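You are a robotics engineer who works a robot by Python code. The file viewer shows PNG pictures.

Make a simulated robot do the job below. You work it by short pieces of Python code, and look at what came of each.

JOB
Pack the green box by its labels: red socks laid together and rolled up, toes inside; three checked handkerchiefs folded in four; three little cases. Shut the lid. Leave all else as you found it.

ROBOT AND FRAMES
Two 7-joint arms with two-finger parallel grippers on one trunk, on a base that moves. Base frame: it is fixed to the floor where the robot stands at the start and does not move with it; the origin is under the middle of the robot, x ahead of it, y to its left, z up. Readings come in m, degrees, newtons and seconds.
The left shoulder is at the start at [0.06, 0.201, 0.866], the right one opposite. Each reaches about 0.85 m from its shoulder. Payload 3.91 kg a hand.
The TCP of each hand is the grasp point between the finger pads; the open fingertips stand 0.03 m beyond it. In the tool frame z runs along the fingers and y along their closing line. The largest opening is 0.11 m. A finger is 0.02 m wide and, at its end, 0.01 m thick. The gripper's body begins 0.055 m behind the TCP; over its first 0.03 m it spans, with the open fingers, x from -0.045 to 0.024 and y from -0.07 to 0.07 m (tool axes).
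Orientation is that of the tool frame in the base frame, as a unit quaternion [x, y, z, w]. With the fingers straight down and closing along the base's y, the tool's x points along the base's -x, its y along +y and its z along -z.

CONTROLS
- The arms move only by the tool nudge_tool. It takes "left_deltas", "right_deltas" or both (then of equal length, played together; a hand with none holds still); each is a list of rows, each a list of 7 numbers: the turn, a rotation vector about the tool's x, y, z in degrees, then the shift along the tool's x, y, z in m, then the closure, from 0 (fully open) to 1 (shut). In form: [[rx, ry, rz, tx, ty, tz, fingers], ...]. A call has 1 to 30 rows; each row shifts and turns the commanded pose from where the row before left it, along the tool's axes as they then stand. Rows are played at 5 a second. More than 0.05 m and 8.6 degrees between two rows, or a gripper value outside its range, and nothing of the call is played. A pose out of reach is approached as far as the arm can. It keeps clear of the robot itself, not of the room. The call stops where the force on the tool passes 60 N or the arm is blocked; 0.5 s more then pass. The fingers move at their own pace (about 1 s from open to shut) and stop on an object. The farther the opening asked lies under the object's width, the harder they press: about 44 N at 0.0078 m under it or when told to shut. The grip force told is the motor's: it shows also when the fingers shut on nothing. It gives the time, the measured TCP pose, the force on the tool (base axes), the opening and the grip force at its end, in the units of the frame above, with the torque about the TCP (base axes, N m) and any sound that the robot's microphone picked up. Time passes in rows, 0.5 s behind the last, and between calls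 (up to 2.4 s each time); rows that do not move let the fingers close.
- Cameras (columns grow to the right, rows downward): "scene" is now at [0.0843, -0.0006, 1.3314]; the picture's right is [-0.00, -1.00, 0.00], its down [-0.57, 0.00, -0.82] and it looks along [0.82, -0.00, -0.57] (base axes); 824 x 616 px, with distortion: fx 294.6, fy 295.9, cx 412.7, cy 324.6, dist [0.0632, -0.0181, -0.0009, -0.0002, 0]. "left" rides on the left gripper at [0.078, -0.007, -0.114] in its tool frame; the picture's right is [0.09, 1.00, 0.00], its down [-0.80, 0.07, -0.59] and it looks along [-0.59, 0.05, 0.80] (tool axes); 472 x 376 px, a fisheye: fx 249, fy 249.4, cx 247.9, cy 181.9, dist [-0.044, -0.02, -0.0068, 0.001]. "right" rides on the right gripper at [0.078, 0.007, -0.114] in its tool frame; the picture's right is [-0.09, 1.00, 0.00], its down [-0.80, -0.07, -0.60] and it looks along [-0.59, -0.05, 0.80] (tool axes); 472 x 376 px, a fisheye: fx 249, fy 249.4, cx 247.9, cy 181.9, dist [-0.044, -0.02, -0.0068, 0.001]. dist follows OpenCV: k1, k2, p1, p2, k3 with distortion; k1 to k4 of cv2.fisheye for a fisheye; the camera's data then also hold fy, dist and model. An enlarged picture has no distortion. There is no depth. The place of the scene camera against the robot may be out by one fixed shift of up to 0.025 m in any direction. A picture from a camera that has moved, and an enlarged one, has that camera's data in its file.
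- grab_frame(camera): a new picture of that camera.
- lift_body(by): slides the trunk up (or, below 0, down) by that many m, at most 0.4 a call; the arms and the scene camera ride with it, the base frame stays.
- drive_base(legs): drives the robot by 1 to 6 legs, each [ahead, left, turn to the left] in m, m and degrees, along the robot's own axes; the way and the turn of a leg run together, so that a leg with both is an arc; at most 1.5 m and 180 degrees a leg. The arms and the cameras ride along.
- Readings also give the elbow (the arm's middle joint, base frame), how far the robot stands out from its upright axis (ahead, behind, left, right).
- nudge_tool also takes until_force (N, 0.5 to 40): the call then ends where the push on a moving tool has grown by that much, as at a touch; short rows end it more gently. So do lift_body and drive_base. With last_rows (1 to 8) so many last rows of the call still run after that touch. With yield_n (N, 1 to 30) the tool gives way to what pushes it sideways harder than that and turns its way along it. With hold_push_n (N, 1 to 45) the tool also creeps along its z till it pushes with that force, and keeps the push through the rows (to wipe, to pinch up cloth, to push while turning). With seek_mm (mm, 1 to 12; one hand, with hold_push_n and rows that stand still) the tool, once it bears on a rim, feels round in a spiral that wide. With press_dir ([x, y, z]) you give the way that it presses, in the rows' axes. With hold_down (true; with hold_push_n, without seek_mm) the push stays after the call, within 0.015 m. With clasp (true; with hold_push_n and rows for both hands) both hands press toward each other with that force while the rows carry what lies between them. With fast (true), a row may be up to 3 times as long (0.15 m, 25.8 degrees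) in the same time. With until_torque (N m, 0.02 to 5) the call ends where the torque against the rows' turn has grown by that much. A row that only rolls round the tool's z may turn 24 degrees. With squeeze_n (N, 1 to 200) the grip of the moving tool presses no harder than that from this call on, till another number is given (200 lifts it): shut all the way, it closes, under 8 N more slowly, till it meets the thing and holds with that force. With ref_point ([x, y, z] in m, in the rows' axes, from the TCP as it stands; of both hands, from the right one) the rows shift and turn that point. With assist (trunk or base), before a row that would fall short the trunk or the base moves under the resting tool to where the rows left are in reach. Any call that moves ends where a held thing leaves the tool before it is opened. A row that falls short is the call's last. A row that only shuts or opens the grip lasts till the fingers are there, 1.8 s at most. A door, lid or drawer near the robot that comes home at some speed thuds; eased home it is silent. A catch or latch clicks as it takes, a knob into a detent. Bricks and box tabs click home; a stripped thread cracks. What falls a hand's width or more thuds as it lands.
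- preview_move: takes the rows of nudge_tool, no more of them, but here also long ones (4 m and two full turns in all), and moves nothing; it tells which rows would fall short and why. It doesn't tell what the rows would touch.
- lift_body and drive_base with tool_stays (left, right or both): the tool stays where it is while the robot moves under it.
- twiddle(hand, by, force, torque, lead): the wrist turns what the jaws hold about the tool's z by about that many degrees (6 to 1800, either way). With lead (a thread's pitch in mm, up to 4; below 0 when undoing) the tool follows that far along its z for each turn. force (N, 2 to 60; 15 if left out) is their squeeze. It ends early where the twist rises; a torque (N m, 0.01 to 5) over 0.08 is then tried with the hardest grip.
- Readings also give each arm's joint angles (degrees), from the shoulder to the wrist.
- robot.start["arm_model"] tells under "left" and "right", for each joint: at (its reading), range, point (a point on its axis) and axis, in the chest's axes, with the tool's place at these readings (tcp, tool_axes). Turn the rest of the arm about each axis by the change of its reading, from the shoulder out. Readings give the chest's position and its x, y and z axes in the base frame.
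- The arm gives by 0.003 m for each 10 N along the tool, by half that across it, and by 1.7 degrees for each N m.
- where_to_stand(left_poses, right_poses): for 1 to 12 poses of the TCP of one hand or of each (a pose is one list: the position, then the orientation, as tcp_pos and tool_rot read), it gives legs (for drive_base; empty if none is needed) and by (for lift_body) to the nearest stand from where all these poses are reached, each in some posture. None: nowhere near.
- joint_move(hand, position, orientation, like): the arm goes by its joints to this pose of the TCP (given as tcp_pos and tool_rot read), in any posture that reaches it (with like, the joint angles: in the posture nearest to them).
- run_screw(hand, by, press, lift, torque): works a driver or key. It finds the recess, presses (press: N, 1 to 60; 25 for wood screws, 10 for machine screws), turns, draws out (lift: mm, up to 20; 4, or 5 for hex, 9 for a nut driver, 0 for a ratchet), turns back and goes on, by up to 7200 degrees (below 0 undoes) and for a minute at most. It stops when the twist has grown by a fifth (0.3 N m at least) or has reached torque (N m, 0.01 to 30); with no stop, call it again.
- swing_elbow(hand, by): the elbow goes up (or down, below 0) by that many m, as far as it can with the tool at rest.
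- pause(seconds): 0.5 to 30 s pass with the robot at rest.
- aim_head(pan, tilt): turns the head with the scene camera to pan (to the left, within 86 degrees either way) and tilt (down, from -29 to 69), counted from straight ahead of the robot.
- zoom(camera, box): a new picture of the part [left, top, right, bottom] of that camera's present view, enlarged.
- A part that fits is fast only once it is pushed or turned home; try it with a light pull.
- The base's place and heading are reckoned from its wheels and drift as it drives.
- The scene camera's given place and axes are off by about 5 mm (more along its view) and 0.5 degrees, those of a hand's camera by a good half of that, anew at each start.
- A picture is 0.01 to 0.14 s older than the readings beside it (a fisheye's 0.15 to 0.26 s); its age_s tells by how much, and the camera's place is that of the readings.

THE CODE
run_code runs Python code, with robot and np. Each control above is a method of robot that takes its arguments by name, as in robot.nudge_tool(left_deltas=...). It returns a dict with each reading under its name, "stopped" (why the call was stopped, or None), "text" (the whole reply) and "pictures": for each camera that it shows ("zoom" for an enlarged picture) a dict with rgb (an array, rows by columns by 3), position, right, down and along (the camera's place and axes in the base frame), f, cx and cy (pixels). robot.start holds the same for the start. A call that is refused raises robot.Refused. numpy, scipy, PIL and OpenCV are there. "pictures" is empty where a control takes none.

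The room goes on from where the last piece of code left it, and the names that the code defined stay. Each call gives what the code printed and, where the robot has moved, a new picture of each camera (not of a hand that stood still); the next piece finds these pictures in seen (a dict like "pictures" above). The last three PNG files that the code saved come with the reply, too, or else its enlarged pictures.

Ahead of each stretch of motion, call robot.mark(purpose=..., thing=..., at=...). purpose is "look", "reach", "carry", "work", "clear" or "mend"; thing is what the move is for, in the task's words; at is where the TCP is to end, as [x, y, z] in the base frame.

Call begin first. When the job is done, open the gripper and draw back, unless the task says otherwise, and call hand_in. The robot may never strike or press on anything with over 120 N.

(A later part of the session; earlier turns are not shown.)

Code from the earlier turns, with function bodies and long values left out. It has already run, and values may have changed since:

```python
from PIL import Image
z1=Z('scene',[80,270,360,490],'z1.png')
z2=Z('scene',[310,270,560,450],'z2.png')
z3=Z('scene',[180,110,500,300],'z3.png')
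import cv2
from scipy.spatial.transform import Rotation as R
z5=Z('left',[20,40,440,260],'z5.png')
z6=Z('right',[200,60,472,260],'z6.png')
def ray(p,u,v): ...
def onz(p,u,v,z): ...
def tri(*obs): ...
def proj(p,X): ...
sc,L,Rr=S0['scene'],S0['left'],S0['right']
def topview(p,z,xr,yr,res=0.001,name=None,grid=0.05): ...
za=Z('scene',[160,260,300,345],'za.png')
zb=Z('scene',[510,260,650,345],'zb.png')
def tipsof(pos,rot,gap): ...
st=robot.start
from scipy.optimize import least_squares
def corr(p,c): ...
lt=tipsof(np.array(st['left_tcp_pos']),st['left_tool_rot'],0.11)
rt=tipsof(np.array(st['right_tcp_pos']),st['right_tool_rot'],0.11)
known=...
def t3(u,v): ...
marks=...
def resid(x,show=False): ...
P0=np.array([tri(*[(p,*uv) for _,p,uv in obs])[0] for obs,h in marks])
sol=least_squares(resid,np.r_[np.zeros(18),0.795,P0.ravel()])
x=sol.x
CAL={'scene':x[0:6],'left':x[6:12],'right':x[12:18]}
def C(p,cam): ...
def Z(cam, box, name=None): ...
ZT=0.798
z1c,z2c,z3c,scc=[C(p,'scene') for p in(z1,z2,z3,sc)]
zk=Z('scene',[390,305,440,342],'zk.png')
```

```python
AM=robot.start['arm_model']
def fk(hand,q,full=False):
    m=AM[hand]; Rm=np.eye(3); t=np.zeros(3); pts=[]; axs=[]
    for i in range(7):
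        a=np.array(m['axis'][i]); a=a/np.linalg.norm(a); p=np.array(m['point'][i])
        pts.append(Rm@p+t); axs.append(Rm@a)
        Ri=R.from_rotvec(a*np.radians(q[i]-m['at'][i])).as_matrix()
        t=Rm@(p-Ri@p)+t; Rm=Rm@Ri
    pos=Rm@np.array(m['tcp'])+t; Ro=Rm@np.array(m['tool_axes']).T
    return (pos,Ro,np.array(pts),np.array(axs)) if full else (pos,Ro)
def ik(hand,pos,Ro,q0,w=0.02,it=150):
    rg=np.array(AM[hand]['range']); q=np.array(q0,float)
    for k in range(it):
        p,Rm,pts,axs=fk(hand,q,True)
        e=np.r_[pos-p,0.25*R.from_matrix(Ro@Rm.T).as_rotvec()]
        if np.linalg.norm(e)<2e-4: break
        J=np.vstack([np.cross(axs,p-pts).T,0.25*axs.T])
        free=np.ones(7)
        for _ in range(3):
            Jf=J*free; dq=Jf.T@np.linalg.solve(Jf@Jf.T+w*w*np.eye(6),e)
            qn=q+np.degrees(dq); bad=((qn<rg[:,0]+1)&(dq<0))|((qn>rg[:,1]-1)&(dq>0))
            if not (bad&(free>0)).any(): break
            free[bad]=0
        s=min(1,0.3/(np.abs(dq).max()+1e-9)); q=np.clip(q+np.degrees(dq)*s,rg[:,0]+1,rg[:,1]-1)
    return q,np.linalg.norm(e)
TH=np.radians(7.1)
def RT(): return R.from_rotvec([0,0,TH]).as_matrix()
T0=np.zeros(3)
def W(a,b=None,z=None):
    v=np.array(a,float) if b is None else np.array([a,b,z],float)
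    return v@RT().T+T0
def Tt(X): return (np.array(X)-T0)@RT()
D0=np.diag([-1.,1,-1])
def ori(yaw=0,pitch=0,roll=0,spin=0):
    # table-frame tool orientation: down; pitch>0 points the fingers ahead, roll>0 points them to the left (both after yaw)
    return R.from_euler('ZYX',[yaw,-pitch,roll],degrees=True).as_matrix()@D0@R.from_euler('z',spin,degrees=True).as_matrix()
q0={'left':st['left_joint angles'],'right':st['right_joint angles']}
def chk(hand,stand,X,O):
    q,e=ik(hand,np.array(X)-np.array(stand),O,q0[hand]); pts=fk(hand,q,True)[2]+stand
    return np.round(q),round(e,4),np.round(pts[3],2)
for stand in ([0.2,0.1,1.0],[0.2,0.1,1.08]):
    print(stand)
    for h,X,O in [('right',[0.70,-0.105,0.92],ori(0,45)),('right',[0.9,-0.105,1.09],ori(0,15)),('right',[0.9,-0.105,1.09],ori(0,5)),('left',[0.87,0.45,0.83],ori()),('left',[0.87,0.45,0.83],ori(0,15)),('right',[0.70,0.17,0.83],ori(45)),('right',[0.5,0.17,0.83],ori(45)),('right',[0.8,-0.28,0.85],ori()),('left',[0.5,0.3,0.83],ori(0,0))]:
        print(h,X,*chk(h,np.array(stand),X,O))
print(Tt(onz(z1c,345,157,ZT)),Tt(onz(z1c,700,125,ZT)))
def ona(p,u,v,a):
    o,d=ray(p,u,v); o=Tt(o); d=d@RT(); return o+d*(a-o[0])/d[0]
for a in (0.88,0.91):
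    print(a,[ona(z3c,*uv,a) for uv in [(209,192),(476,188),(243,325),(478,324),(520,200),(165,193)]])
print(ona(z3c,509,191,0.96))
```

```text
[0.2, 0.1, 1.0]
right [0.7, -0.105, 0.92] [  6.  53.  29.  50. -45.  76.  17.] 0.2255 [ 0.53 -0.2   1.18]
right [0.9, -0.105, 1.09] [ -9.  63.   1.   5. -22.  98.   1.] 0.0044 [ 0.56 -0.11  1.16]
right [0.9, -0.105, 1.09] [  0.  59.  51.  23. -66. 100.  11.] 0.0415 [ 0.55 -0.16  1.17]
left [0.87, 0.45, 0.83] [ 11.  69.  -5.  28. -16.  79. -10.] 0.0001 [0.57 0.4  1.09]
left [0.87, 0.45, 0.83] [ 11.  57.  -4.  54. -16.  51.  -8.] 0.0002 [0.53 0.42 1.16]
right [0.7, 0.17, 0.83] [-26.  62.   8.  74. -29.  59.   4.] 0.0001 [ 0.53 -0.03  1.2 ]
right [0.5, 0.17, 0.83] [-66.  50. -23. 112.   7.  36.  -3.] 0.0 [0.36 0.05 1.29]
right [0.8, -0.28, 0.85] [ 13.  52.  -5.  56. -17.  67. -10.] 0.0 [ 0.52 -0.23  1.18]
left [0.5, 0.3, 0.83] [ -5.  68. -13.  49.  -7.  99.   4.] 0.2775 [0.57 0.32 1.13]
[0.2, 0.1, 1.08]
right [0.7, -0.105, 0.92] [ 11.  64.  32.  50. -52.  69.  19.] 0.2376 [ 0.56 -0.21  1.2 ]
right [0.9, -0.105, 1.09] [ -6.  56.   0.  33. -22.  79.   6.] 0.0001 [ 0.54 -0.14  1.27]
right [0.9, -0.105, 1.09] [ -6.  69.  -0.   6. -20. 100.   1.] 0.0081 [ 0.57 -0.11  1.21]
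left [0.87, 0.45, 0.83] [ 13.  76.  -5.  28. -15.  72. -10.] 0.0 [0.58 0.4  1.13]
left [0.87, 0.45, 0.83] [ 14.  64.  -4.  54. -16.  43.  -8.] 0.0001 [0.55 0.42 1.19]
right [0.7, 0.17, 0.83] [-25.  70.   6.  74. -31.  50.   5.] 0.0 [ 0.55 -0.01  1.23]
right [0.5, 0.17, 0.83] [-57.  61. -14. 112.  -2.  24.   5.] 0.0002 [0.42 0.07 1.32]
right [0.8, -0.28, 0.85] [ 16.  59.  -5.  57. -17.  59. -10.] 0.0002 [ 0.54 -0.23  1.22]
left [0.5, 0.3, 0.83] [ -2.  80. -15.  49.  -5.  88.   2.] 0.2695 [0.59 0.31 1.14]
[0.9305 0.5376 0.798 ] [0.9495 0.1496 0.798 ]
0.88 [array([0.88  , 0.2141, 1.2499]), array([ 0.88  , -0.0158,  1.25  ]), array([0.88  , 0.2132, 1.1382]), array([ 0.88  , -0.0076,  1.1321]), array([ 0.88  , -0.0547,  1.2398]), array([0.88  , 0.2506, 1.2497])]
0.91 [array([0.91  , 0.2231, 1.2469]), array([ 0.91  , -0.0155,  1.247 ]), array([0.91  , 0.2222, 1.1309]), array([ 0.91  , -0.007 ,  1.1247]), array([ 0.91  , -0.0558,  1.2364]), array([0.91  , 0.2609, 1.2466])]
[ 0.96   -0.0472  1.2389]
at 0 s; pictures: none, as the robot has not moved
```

```python
def ik(hand,pos,Ro,q0,reg=0.002):
    rg=np.array(AM[hand]['range']); q0=np.clip(np.array(q0,float),rg[:,0]+1.1,rg[:,1]-1.1)
    def f(q):
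        p,Rm=fk(hand,q)
        return np.r_[pos-p,0.25*R.from_matrix(Ro@Rm.T).as_rotvec(),reg*np.radians(q-q0)]
    s=least_squares(f,q0,bounds=(rg[:,0]+1,rg[:,1]-1),x_scale=57.)
    return s.x,np.linalg.norm(s.fun[:6])
q0={'left':[0,55,0,80,-20,50,0],'right':[0,55,0,80,-20,50,0]}
for stand in ([0.2,0.1,1.05],):
    print(stand)
    for h,X,O in [('right',[0.70,-0.105,0.92],ori(15,60)),('right',[0.9,-0.105,1.09],ori(0,15)),('right',[0.9,-0.105,1.09],ori(0,5)),('left',[0.87,0.45,0.83],ori()),('left',[0.87,0.45,0.83],ori(0,15)),('right',[0.70,0.17,0.83],ori(45)),('right',[0.5,0.17,0.83],ori(45)),('right',[0.8,-0.28,0.85],ori()),('left',[0.5,0.3,0.83],ori(0,0))]:
        print(h,X,*chk(h,np.array(stand),X,O))
from scipy.spatial.transform import Slerp
from scipy.interpolate import PchipInterpolator
ST=dict(robot.start)
def upd(r):
    global ST
    for k,v in r.items():
        if k!='pictures': ST[k]=v
    return r
def pose(h):
    return Tt(ST[h+'_tcp_pos']), RT().T@R.from_quat(ST[h+'_tool_rot']).as_matrix()
GR={'left':0.0,'right':0.0}
def gap2c(g): return float(np.clip(1-g/0.11,0,1))
def show(r=None,hands=('left','right')):
    if r is not None and r.get('stopped'): print('STOPPED:',r['stopped'])
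    for h in hands:
        p,O=pose(h)
        print(h,'p',np.round(p,4),'z',np.round(O[:,2],2),'y',np.round(O[:,1],2),'F',np.round(np.array(ST[h+'_contact_force'])@RT(),1),'gap',ST[h+'_finger_gap'],'gf',ST[h+'_grip_force'],'q',np.round(ST[h+'_joint angles']))
    if r is not None:
        keys=('t:','left_','right_','trunk','robot x','stands','chest','head pan')
        ex=[l for l in r['text'].split('\n') if l.strip() and not l.startswith(keys)]
        if ex: print('  |',' | '.join(ex))
def torows(p0,O0,seq):
    rows=[];p,O=p0,O0
    for (pn,On,c) in seq:
        rows.append([*np.degrees(R.from_matrix(O.T@On).as_rotvec()),*(O.T@(pn-p)),float(np.clip(c,0,1))]); p,O=pn,On
    return [[float(v) for v in r] for r in rows]
def dense(p0,O0,c0,wps,n=400):
    # wps: (p,O or None,closure or None); smooth path through the waypoints
    P=[p0];Os=[O0];Cs=[c0]
    for w in wps:
        P.append(np.array(w[0],float) if w[0] is not None else P[-1]); Os.append(w[1] if len(w)>1 and w[1] is not None else Os[-1]); Cs.append(w[2] if len(w)>2 and w[2] is not None else Cs[-1])
    P=np.array(P); s=[0]
    for i in range(1,len(P)):
        s.append(s[-1]+max(np.linalg.norm(P[i]-P[i-1]),R.from_matrix(Os[i-1].T@Os[i]).magnitude()*0.33,1e-3))
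    s=np.array(s); fp=PchipInterpolator(s,P); fo=Slerp(s,R.from_matrix(np.array(Os)))
    return (lambda u:(fp(min(u,1)*s[-1]),fo(min(u*s[-1],s[-1])).as_matrix(),float(np.interp(u*s[-1],s,Cs)))),s[-1]
def ease(n):
    v=np.ones(n)
    if n>=4: v[0]=0.5; v[-1]=0.35; v[-2]=0.75
    return np.cumsum(v)/v.sum()
def okrows(rows): return all(np.linalg.norm(r[:3])<8.55 and np.linalg.norm(r[3:6])<0.0497 for r in rows)
def plan(left=None,right=None,step=0.04,n=None):
    F={}
    for h,w in (('left',left),('right',right)):
        if w is not None:
            p,O=pose(h); F[h]=(p,O)+dense(p,O,GR[h],w)
    if n is None: n=max(1,int(np.ceil(max(f[3] for f in F.values())/step))); n+= (1 if n>=3 else 0)
    while True:
        out={h:torows(f[0],f[1],[f[2](u) for u in ease(n)]) for h,f in F.items()}
        if all(okrows(r) for r in out.values()): return out
        n+=1
def play(rows,**kw):
    n=len(next(iter(rows.values()))); k=int(np.ceil(n/30)); m=int(np.ceil(n/k))
    for i in range(0,n,m):
        r=upd(robot.nudge_tool(**{h+'_deltas':v[i:i+m] for h,v in rows.items()},**kw))
        for h,v in rows.items(): GR[h]=v[i:i+m][-1][6]
        if r['stopped']: break
    show(r,tuple(rows)); return r
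def prev(rows):
    r=robot.preview_move(**{h+'_deltas':v[:30] for h,v in rows.items()}); print('preview',len(next(iter(rows.values()))),'rows:',r['text'])
def go(left=None,right=None,step=0.04,n=None,**kw): return play(plan(left,right,step,n),**kw)
def grip(**hs):
    kw={k:hs.pop(k) for k in list(hs) if k not in('left','right')}
    return play({h:[[0,0,0,0,0,0,c]] for h,c in hs.items()},**kw)
def mark(purpose,thing,at): robot.mark(purpose=purpose,thing=thing,at=[float(v) for v in W(at)])
show()
```

```text
[0.2, 0.1, 1.05]
right [0.7, -0.105, 0.92] [  9.  32.  -3. 130. -20. -40. -14.] 0.0001 [ 0.43 -0.23  1.31]
right [0.9, -0.105, 1.09] [ -8.  57.  -1.  25. -20.  85.   4.] 0.0001 [ 0.54 -0.13  1.24]
right [0.9, -0.105, 1.09] [ -7.  68.  -1.   3. -20. 103.   0.] 0.0156 [ 0.57 -0.11  1.18]
left [0.87, 0.45, 0.83] [ 13.  73.  -2.  29. -19.  74.  -9.] 0.0001 [0.57 0.4  1.12]
left [0.87, 0.45, 0.83] [ 14.  61.  -1.  54. -19.  46.  -6.] 0.0 [0.55 0.43 1.18]
right [0.7, 0.17, 0.83] [-27.  67.   4.  74. -27.  53.   3.] 0.0 [ 0.54 -0.02  1.22]
right [0.5, 0.17, 0.83] [-46.  55.  -0. 112. -27.  31.  27.] 0.0 [0.45 0.02 1.3 ]
right [0.8, -0.28, 0.85] [ 16.  56.  -3.  57. -19.  62.  -9.] 0.0 [ 0.53 -0.24  1.2 ]
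left [0.5, 0.3, 0.83] [-24.  34. -28. 137. -21.  13.  20.] 0.0001 [0.43 0.32 1.34]
left p [0.4805 0.1823 1.101 ] z [ 0. -0. -1.] y [0.12 0.99 0.  ] F [0. 0. 0.] gap 0.11 gf 0.1 q [-16.  20.  -0.  49. -21. 115.   8.]
right p [ 0.4238 -0.3085  1.0941] z [-0.  0. -1.] y [0.13 0.99 0.  ] F [0. 0. 0.] gap 0.11 gf 0.1 q [-13.  20.   1.  50. -22. 114.   6.]
at 0 s; pictures: none, as the robot has not moved
```

```python
mark('reach','green box lid knob',[0.62,-0.15,1.27])
r=upd(robot.lift_body(by=0.18)); show(r)
r=upd(robot.drive_base(legs=[[0.195,0.113,7.0]])); show(r)
r=upd(robot.aim_head(pan=0,tilt=54)); print(r['text'])
```

```text
left p [0.4808 0.1819 1.2805] z [ 0.  0. -1.] y [0.12 0.99 0.  ] F [0.1 0.4 0.1] gap 0.11 gf 0.0 q [-16.  20.  -0.  50. -21. 114.   8.]
right p [ 0.4242 -0.3087  1.2738] z [-0.  0. -1.] y [0.12 0.99 0.  ] F [-0.1  0.4  0.2] gap 0.11 gf 0.0 q [-13.  20.   1.  50. -22. 114.   6.]
left p [0.6579 0.3438 1.2806] z [ 0.  0. -1.] y [-0.01  1.    0.  ] F [0. 0. 0.] gap 0.11 gf 0.0 q [-16.  20.  -0.  49. -21. 115.   8.]
right p [ 0.6665 -0.1498  1.2738] z [-0.  0. -1.] y [-0.01  1.    0.  ] F [0.1 0.4 0. ] gap 0.11 gf 0.0 q [-14.  20.   1.  50. -22. 114.   6.]
t: 5.8
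left_tcp_pos: [0.6097, 0.4221, 1.2809]
left_tool_rot: [-0.066, 0.998, 0.0, 0.0]
left_contact_force: [-0.2, 0.1, -0.1]
left_torque: [-0.01, -0.02, -0.01]
left_finger_gap: 0.11
left_grip_force: 0.1
left_joint angles: [-16.5, 20.0, -0.4, 49.4, -21.1, 114.6, 8.0]
left_elbow: [0.324, 0.424, 1.356]
right_tcp_pos: [0.6792, -0.0667, 1.2741]
right_tool_rot: [-0.065, 0.998, 0.001, -0.001]
right_contact_force: [-0.2, 0.3, -0.2]
right_torque: [-0.05, -0.03, 0.0]
right_finger_gap: 0.11
right_grip_force: 0.0
right_joint angles: [-13.5, 20.1, 0.9, 49.8, -21.6, 113.8, 6.3]
right_elbow: [0.4, -0.135, 1.354]
trunk travel left (down, up): [-0.491, 0.099]
robot x, y, heading: [0.1898, 0.1219, 7.5]
stands out: [0.5, 0.29, 0.35, 0.35]
chest position: [0.1928, 0.1243, 1.0465]
chest axes: [[0.9912, 0.132, -0.0018], [-0.132, 0.9912, 0.0], [0.0018, 0.0002, 1.0]]
head pan, tilt: [0.1, 54.0]
at 6 s; pictures: scene, right, left
```

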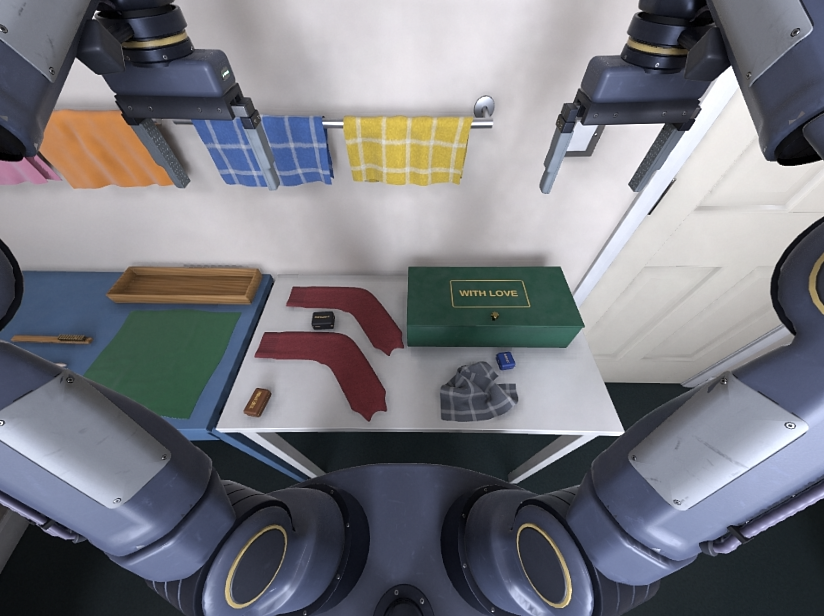

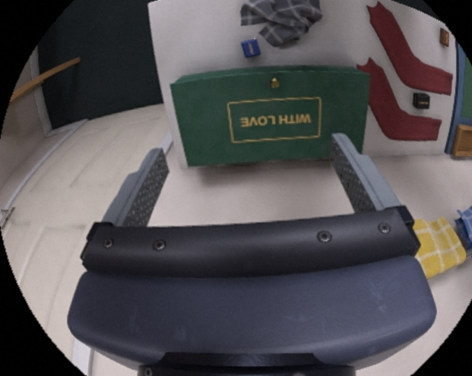

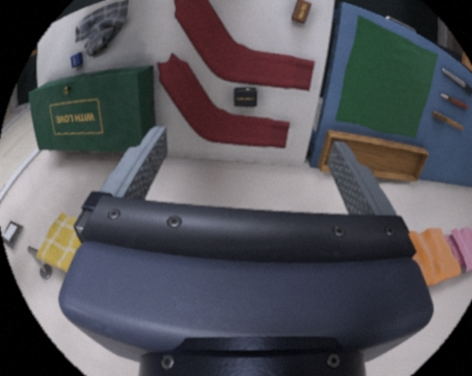

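```python
S1=dict(seen)
y1=Z('scene',[0,80,340,220],'y1.png')
y2=Z('scene',[395,250,635,445],'y2.png')
y3=Z('scene',[205,262,425,442],'y3.png')
```

```text
at 6 s; pictures: y1.png, y2.png, y3.png
```

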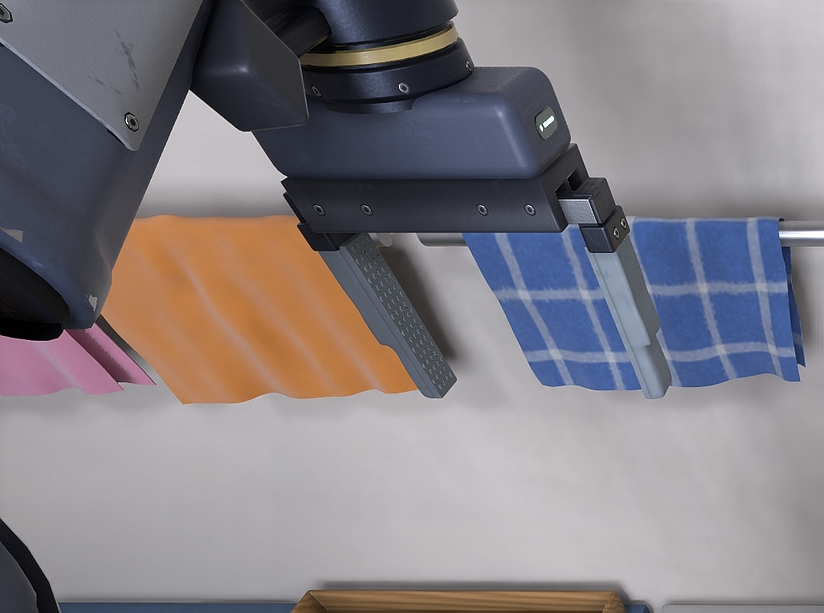

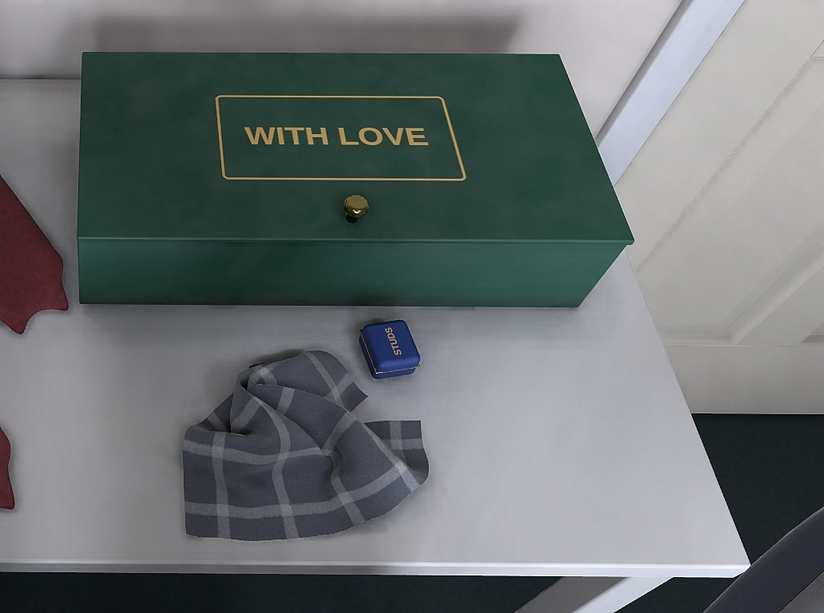

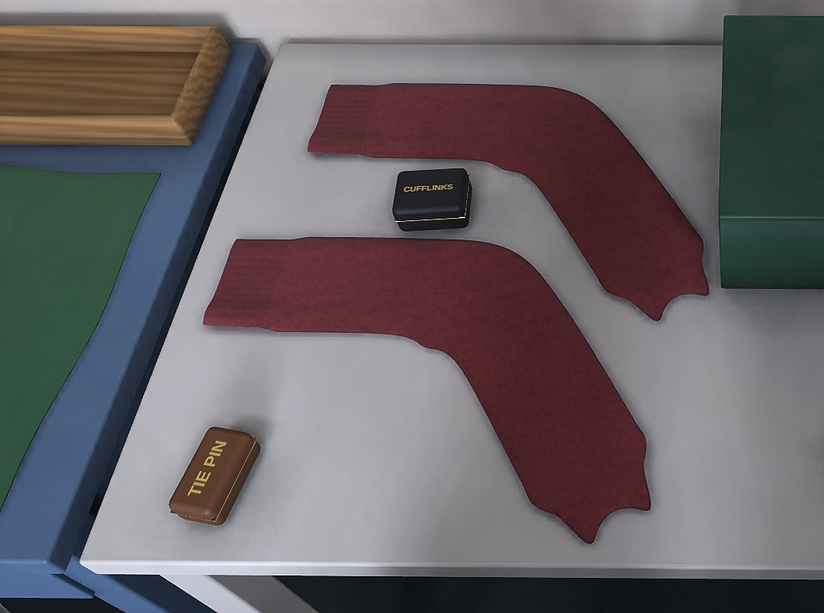

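```python
y4=Z('scene',[310,85,510,200],'y4.png')
y5=Z('scene',[470,298,520,335],'y5.png')
y6=Z('right',[160,40,380,190],'y6.png')
```

```text
at 6 s; pictures: y4.png, y5.png, y6.png
```

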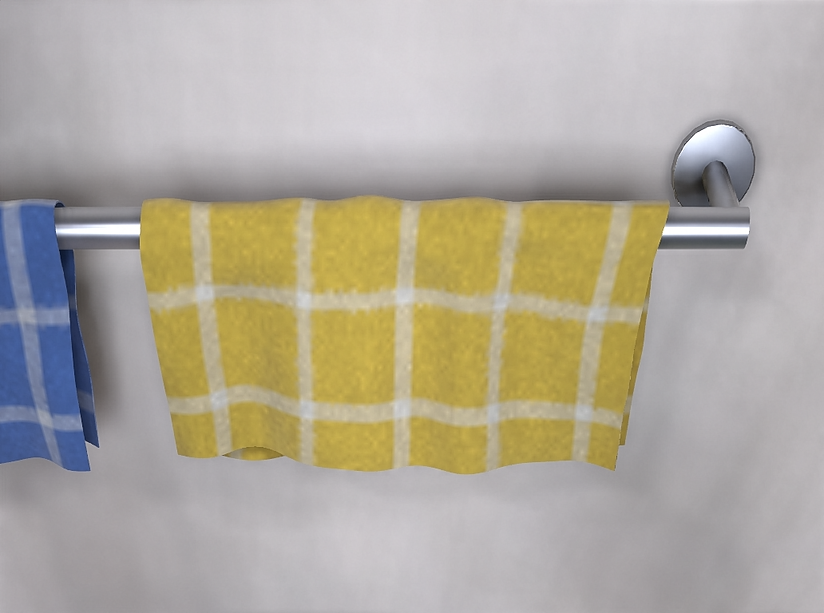

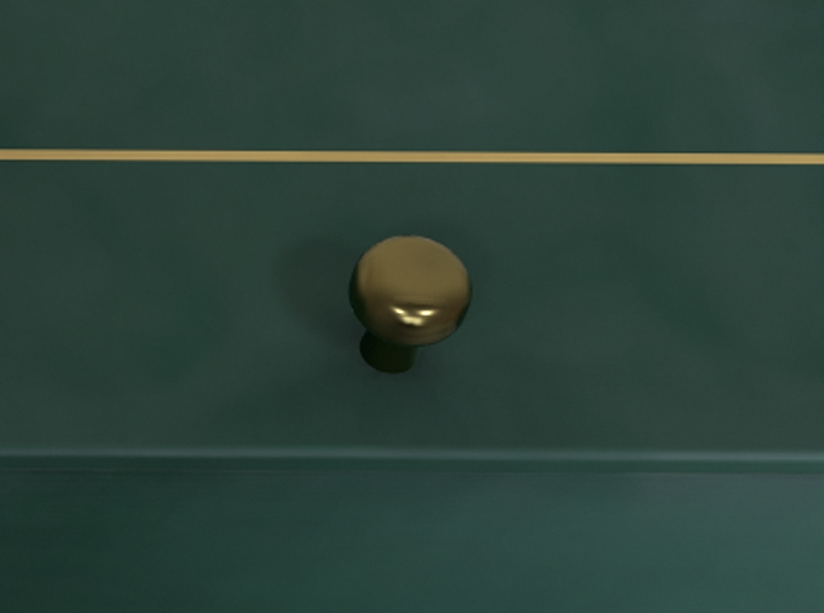

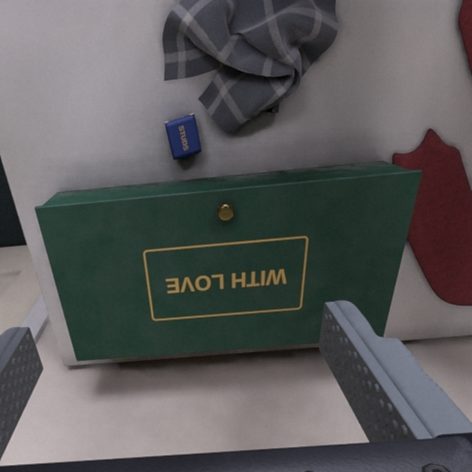

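```python
for n,uv,z in [('FL',(77,238),.897),('FR',(633,241),.897),('BL',(82,53),.897),('BR',(559,55),.897),('FLb',(80,303),ZT),('FRb',(579,306),ZT),('tabNR',(748,565),ZT),('hk',(186,535),ZT+.002)]:
    print(n,Tt(onz(y2,*uv,z)))
for n,uv,z in [('tabNL',(81,560),ZT),('tabBL',(281,43),ZT),('tabB',(715,45),ZT),('toe1',(589,543),ZT+.003),('toe2',(658,320),ZT+.003)]:
    print(n,Tt(onz(y3,*uv,z)))
print('old',Tt(sol.x[19:].reshape(-1,3)))
def T3(*o):
    X,e=tri(*o); return Tt(X),e
print('FL',T3((y2,77,238),(y6,422,171)),'FR',T3((y2,633,241),(y6,35,207)),'BR',T3((y2,559,55),(y6,77,361)))
print('knob',T3((y5,410,291),(y6,226,213)),T3((y5,410,291),(zk,398,275)), Tt(onz(y5,388,349,0.897)))
print('rail end',T3((y4,749,228),(z3c,520,200)),'rose',T3((y4,714,166),(z3c,509,191)),'yl',T3((y4,177,455),(z3c,243,325)),'yr',T3((y4,616,469),(z3c,478,324)),'yr back',T3((y4,626,444),(z3c,485,317)),'ytl',T3((y4,142,201),(z3c,209,192)),'ytr',T3((y4,669,203),(z3c,477,188)))
```

```text
FL [0.6847 0.1086 0.897 ]
FR [ 0.6873 -0.3128  0.897 ]
BL [0.8871 0.1095 0.897 ]
BR [ 0.8896 -0.3124  0.897 ]
FLb [0.6881 0.108  0.798 ]
FRb [ 0.6906 -0.3139  0.798 ]
tabNR [ 0.4759 -0.3718  0.798 ]
hk [0.4912 0.0265 0.8   ]
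tabNL [0.4706 0.527  0.798 ]
tabBL [0.9523 0.5293 0.798 ]
tabB [0.9546 0.1208 0.798 ]
toe1 [0.4855 0.1912 0.801 ]
toe2 [0.6562 0.1558 0.801 ]
old [[ 0.4688 -0.3728  0.7986]
 [ 0.4672  0.5234  0.7991]
 [ 0.4831  0.1888  0.8   ]
 [ 0.5065  0.15    0.8007]
 [ 0.6524  0.1539  0.8014]
 [ 0.6466  0.4986  0.8028]
 [ 0.4877  0.024   0.8002]
 [ 0.6842  0.1044  0.7989]
 [ 0.6838 -0.3141  0.7987]
 [ 0.6843  0.1055  0.8955]
 [ 0.6812 -0.3145  0.8966]]
FL (array([0.6815, 0.1079, 0.9005]), [0.0008, 0.0008]) FR (array([ 0.6828, -0.3082,  0.9033]), [0.0002, 0.0002]) BR (array([ 0.8839, -0.3078,  0.9029]), [0.0008, 0.0008])
knob (array([ 0.702 , -0.1007,  0.9178]), [0.0004, 0.0004]) (array([ 0.7103, -0.1053,  0.9071]), [0.0006, 0.0006]) [ 0.7063 -0.1029  0.897 ]
rail end (array([ 0.9104, -0.055 ,  1.2358]), [0.001, 0.001]) rose (array([ 0.9816, -0.0473,  1.2363]), [0.0006, 0.0006]) yl (array([0.9026, 0.2234, 1.1317]), [0.0033, 0.0033]) yr (array([ 0.8978, -0.0063,  1.1272]), [0.0011, 0.0011]) yr back (array([ 0.9218, -0.0135,  1.1279]), [0.0011, 0.0011]) ytl (array([0.9074, 0.2233, 1.2468]), [0.001, 0.001]) ytr (array([ 0.9071, -0.0158,  1.2468]), [0.0007, 0.0007])
at 6 s; pictures: none, as the robot has not moved
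```

```python
KN=np.array([0.705,-0.102,0.915])
Ok=ori(20,55)
pre=KN-Ok[:,2]*(0.02+0.05)
rows=plan(right=[([0.655,-0.135,1.10],ori(10,28),0.35),(pre,Ok,gap2c(0.045))])
prev(rows)
mark('reach','lid knob',pre)
r=play(rows); print(pre, R.from_matrix(pose('right')[1].T@Ok).as_rotvec(degrees=True))
k1=Z('right',[180,80,330,230],'k1.png')
k2=Z('scene',[460,285,540,345],'k2.png')
```

```text
preview 10 rows: every row is in reach
right p [ 0.6508 -0.1218  0.9557] z [ 0.77  0.28 -0.57] y [-0.34  0.94 -0.  ] F [-0.1  0.8  1.1] gap 0.0452 gf 0.1 q [ 71.  28.  64. 137.  14. -20. -66.]
  | right joints allow a turn about the tool's z of: [330.0, -170.0]
[ 0.6511 -0.1216  0.9552] [-0.0314  0.119   0.0485]
at 10 s; pictures: scene, right, k1.png, k2.png
```

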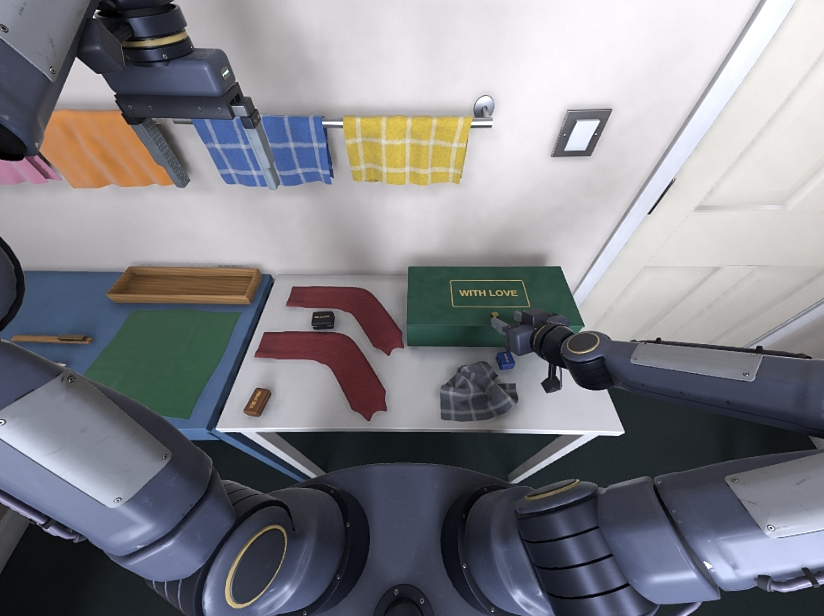

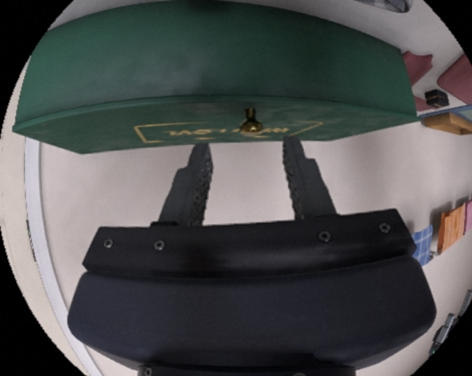

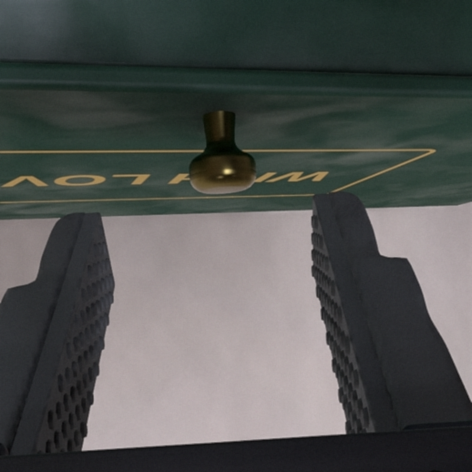

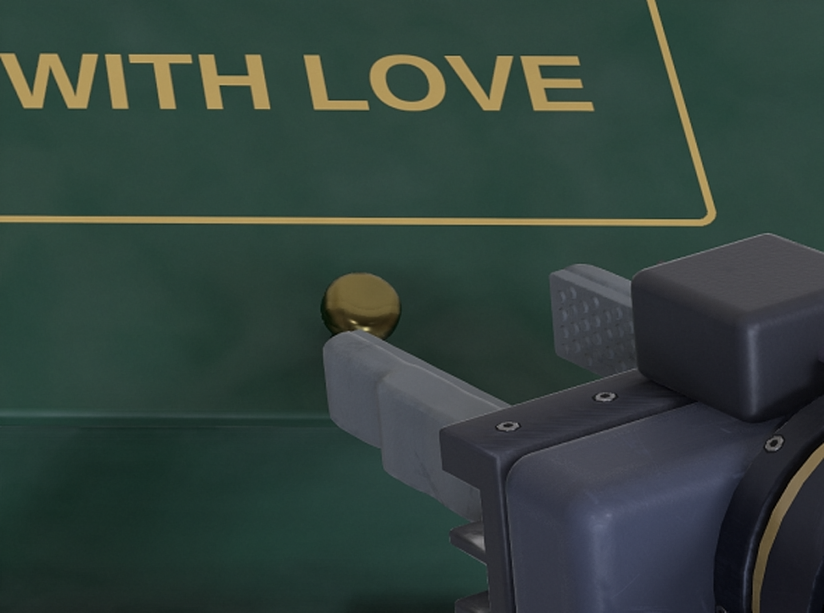

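```python
print('head',T3((k1,222,172),(y5,410,291)),T3((k1,222,172),(y6,226,213)),T3((k1,222,172),(k2,361,306)))
print('base',T3((k1,219,113),(y5,388,349)))
print('corner deco',T3((k1,434,151),(y2,223,179)))
print(ST['right_elbow'],ST['chest position'])
p,O=pose('right')
tp=tipsof(np.array(ST['right_tcp_pos']),ST['right_tool_rot'],ST['right_finger_gap']); print(proj(k1,tp)); print(proj(k2,tp))
```

```text
head (array([ 0.7012, -0.1004,  0.9176]), [0.0008, 0.0008]) (array([ 0.7024, -0.0999,  0.9169]), [0.0005, 0.0005]) (array([ 0.7019, -0.1004,  0.9176]), [0.001, 0.001])
base (array([ 0.7016, -0.1003,  0.9019]), [0.0011, 0.0011])
corner deco (array([ 0.74  , -0.0055,  0.9022]), [0.0002, 0.0002])
[0.36, -0.301, 1.276] [0.1925, 0.124, 1.046]
[[308.368  194.119 ]
 [308.8499 272.4808]
 [102.0106 210.4316]
 [117.0989 286.54  ]]
[[368.6603 420.0221]
 [360.082  336.2656]
 [548.5196 365.7765]
 [541.9065 282.5316]]
at 10 s; pictures: none, as the robot has not moved
```

```python
KN=np.array([0.7018,-0.1002,0.9175]); HG=np.array([0.883,0,0.898])
KOFF=np.array([0.004,0,0.021])
def Ry(d): return R.from_euler('y',d,degrees=True).as_matrix()
def lidpose(th,rel):
    O=Ry(th)@ori(20,rel); k=HG+Ry(th)@(KN-HG); return k-O@KOFF,O
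p,O=lidpose(0,55)
mark('reach','lid knob',p)
go(right=[(p,O,gap2c(0.034))],step=0.02)
grip(right=1,squeeze_n=12)
def relof(th): return 55+50*min(th,85)/85
def lidrows(t0,t1,n):
    p,O=pose('right')
    return {'right':torows(p,O,[(*lidpose(t,relof(t)),1) for t in t0+(t1-t0)*ease(n)])}
if ST['right_finger_gap']>0.012:
    mark('work','lid',lidpose(45,relof(45))[0])
    r=play(lidrows(0,45,9))
    k1=Z('right',[180,80,330,230],'k1.png')
    k2=Z('scene',[390,200,610,365],'k2.png')
```

```text
right p [ 0.6874 -0.105   0.9324] z [ 0.77  0.28 -0.57] y [-0.34  0.94  0.  ] F [0.  1.2 0.9] gap 0.0351 gf 0.0 q [ 57.  35.  53. 131.  17. -25. -70.]
  | right joints allow a turn about the tool's z of: [330.0, -260.0]
right p [ 0.6873 -0.1054  0.9325] z [ 0.77  0.28 -0.58] y [-0.34  0.94  0.01] F [-0.3 -0.6  1.1] gap 0.0175 gf 11.9 q [ 56.  35.  53. 131.  18. -24. -70.]
  | right joints allow a turn about the tool's z of: [330.0, -260.0]
right p [ 0.7591 -0.1062  1.0596] z [ 0.55  0.34 -0.76] y [-0.25  0.94  0.24] F [-1.1  0.5  0.8] gap 0.0175 gf 12.1 q [ -8.  17. -12. 100.  16.  31. -30.]
  | right joints allow a turn about the tool's z of: [240.0, -200.0]
at 15 s; pictures: scene, right, k1.png, k2.png
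```

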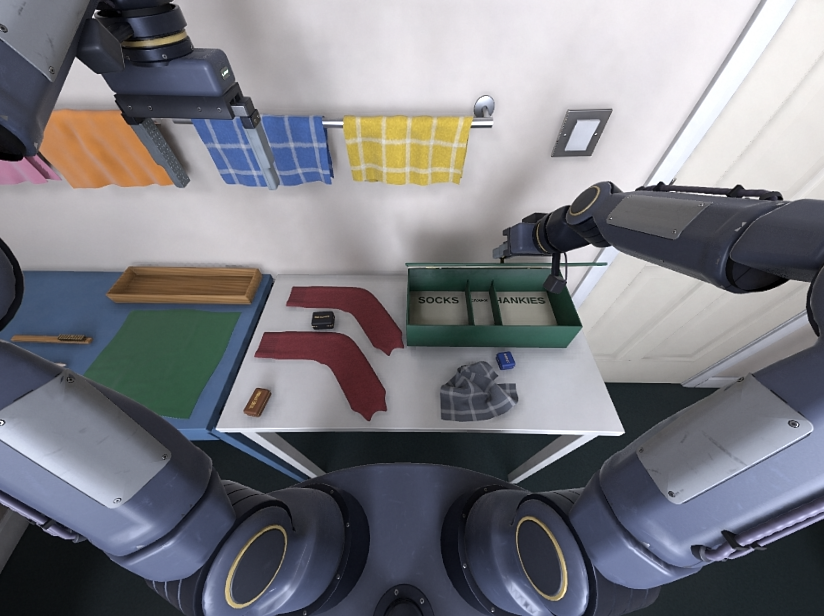

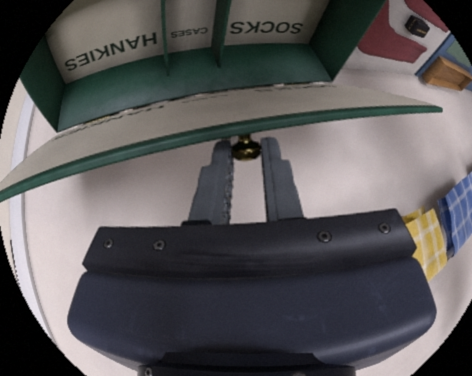

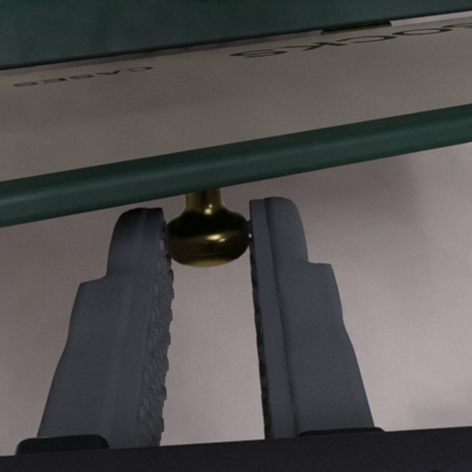

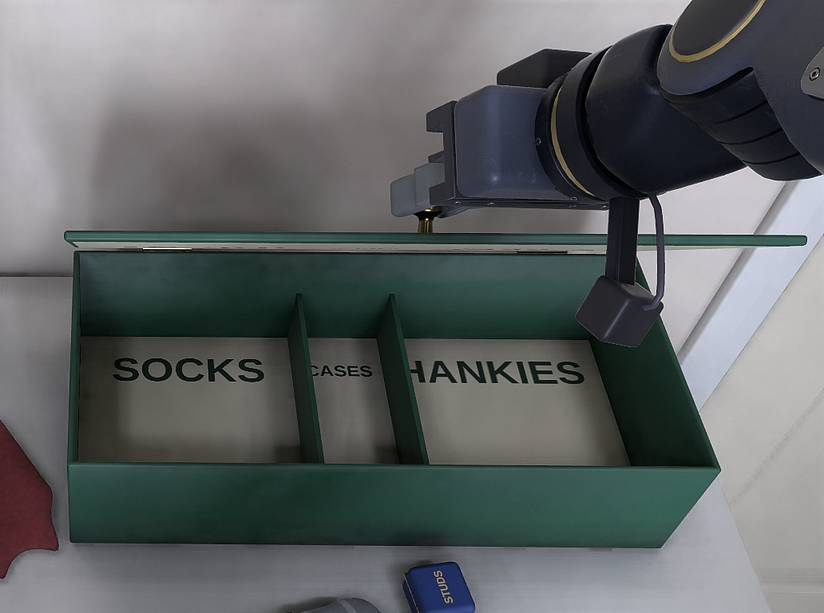

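```python
rows=lidrows(45,96,10); prev(rows)
for th in (90,96,100):
    p,O=lidpose(th,relof(th))
    for stand in ([0.207,0.10,1.046],[0.207,0.10,1.14],[0.25,0.10,1.14]):
        print(th,np.round(p,3),stand,chk('right',np.array(stand),p,O))
print(Tt(ST['chest position']))
```

```text
preview 10 rows: right hand would fall short: row 9, 10 (row 9: joint 4 at its end (1 is at the shoulder); short by 0.004 m and 1.0 degrees; no clear posture reaches the last pose from here; it does with the base 0.1 m ahead and 0.0 to the left; it does with the tool turned by [23.0, -19.0, -4.0] degrees about the base axes; with assist the robot looks for a place from which the rows are in reach)
90 [ 0.901 -0.107  1.099] [0.207, 0.1, 1.046] (array([ 1., 55.,  9., 26., -8., 85.,  3.]), np.float64(0.0001), array([ 0.54, -0.17,  1.23]))
90 [ 0.901 -0.107  1.099] [0.207, 0.1, 1.14] (array([ 5., 54.,  9., 43., -7., 68.,  1.]), np.float64(0.0), array([ 0.54, -0.19,  1.32]))
90 [ 0.901 -0.107  1.099] [0.25, 0.1, 1.14] (array([ 6., 45.,  8., 60., -6., 61.,  1.]), np.float64(0.0), array([ 0.55, -0.21,  1.36]))
96 [ 0.922 -0.107  1.096] [0.207, 0.1, 1.046] (array([ -1.,  67.,   9.,   3., -10.,  99.,   3.]), np.float64(0.0173), array([ 0.58, -0.14,  1.17]))
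96 [ 0.922 -0.107  1.096] [0.207, 0.1, 1.14] (array([ 3., 68.,  9., 16., -9., 87.,  1.]), np.float64(0.0002), array([ 0.58, -0.16,  1.25]))
96 [ 0.922 -0.107  1.096] [0.25, 0.1, 1.14] (array([ 5., 54.,  8., 44., -7., 74.,  3.]), np.float64(0.0), array([ 0.58, -0.19,  1.32]))
100 [ 0.936 -0.107  1.093] [0.207, 0.1, 1.046] (array([ -1.,  67.,   9.,   3., -10.,  99.,   5.]), np.float64(0.0367), array([ 0.58, -0.14,  1.17]))
100 [ 0.936 -0.107  1.093] [0.207, 0.1, 1.14] (array([  2.,  75.,   9.,   3., -10.,  95.,   2.]), np.float64(0.0159), array([ 0.59, -0.14,  1.22]))
100 [ 0.936 -0.107  1.093] [0.25, 0.1, 1.14] (array([ 4., 61.,  8., 30., -8., 84.,  3.]), np.float64(0.0001), array([ 0.6 , -0.18,  1.29]))
[0.2067 0.0995 1.0461]
at 15 s; pictures: scene
```

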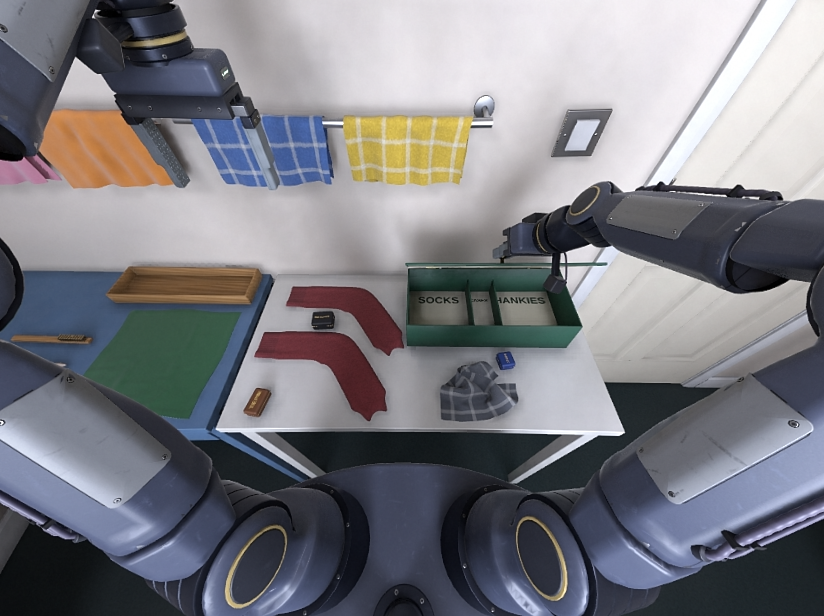

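```python
print('chest LED',tri((z5,224,76),(z6,260,86)))
mark('work','lid',lidpose(95.5,relof(95.5))[0])
r=upd(robot.lift_body(by=0.09,tool_stays='right')); show(r)
rows=lidrows(45,95.5,11); 
pv=robot.preview_move(right_deltas=rows['right']); print(pv['text'])
if 'every row' in pv['text']:
    r=play(rows)
k1=Z('right',[160,60,340,240],'k1.png')
k2=Z('scene',[380,90,640,370],'k2.png')
```

```text
chest LED (array([0.1772, 0.0614, 0.6546]), [0.0021, 0.0021])
left p [0.6576 0.3435 1.3708] z [ 0. -0. -1.] y [-0.01  1.   -0.  ] F [ 0.   0.  -0.1] gap 0.11 gf 0.0 q [-17.  20.  -1.  49. -21. 115.   8.]
right p [ 0.7586 -0.1061  1.0584] z [ 0.55  0.34 -0.76] y [-0.25  0.94  0.24] F [-3.6  0.7  3.2] gap 0.0175 gf 11.6 q [  6.  25.  -2. 106.  27.  17. -46.]
every row is in reach
right p [ 0.9221 -0.1064  1.0993] z [ 0.18  0.34 -0.93] y [0.03 0.94 0.35] F [1.3 3.3 5.3] gap 0.0175 gf 12.6 q [ -1.  65. -18.  21.  18.  85.  -3.]
  | right joints allow a turn about the tool's z of: [180.0, -170.0]
at 19 s; pictures: scene, right, left, k1.png, k2.png
```

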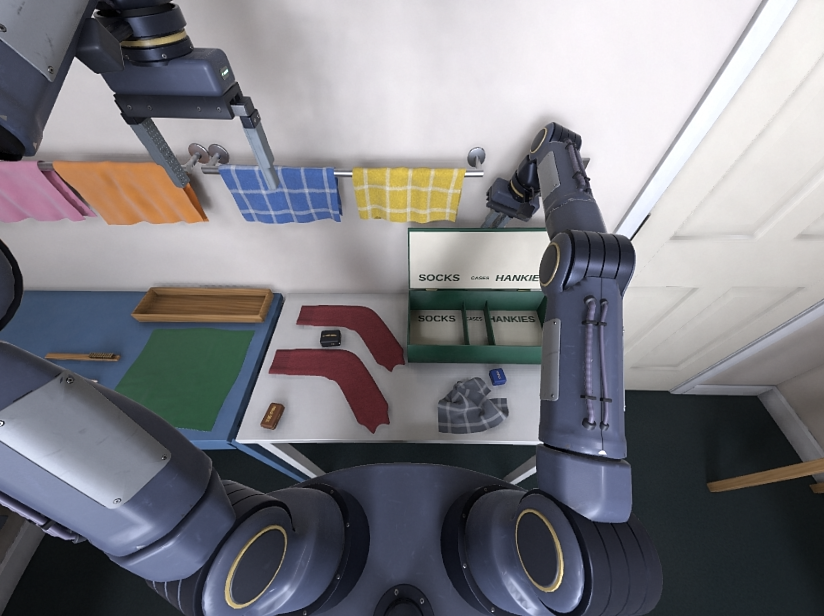

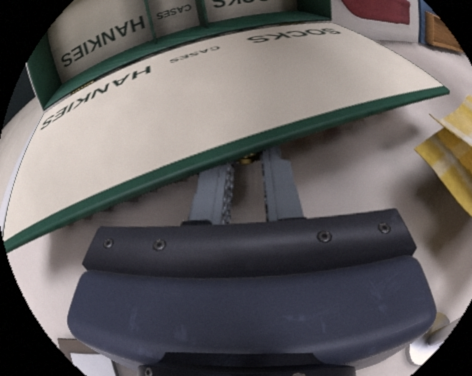

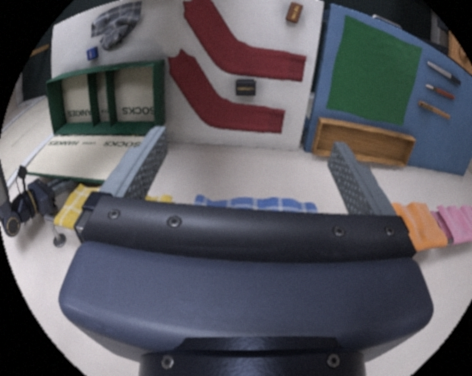

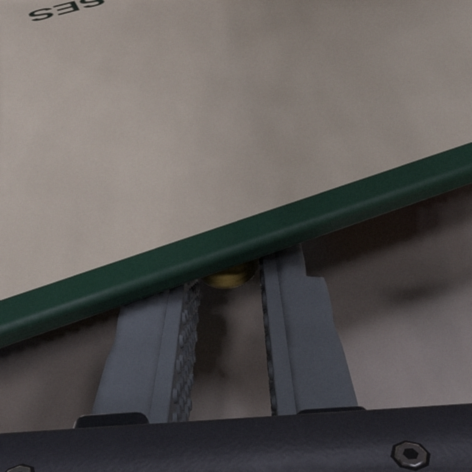

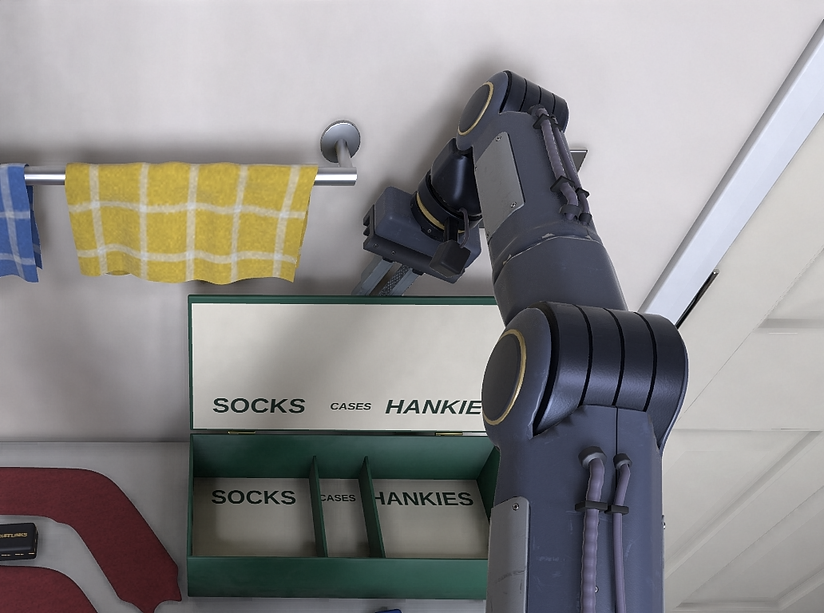

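```python
p,O=pose('right')
mark('clear','lid',p-O[:,2]*0.06)
grip(right=gap2c(0.034))
go(right=[(p-O[:,2]*0.045+np.array([0.003,0,0]),O,None)],n=5)
k2=Z('scene',[380,190,580,380],'k2.png')
s1=Z('scene',[235,285,425,450],'s1.png')
_=topview(s1,0.803,(0.44,0.96),(0.05,0.56),0.0006,'top.png')
```

```text
right p [ 0.9206 -0.1074  1.0999] z [ 0.18  0.33 -0.93] y [0.04 0.94 0.34] F [0.2 0.2 0.7] gap 0.0335 gf 0.1 q [ -2.  64. -19.  22.  17.  84.  -3.]
  | right joints allow a turn about the tool's z of: [180.0, -170.0]
right p [ 0.9176 -0.1228  1.1381] z [ 0.17  0.33 -0.93] y [0.04 0.94 0.35] F [-0.   0.4  0.2] gap 0.0335 gf 0.0 q [  1.  66. -18.   9.  18.  94.  -1.]
  | right joints allow a turn about the tool's z of: [170.0, -170.0]
at 22 s; pictures: scene, right, k2.png, s1.png, top.png
```

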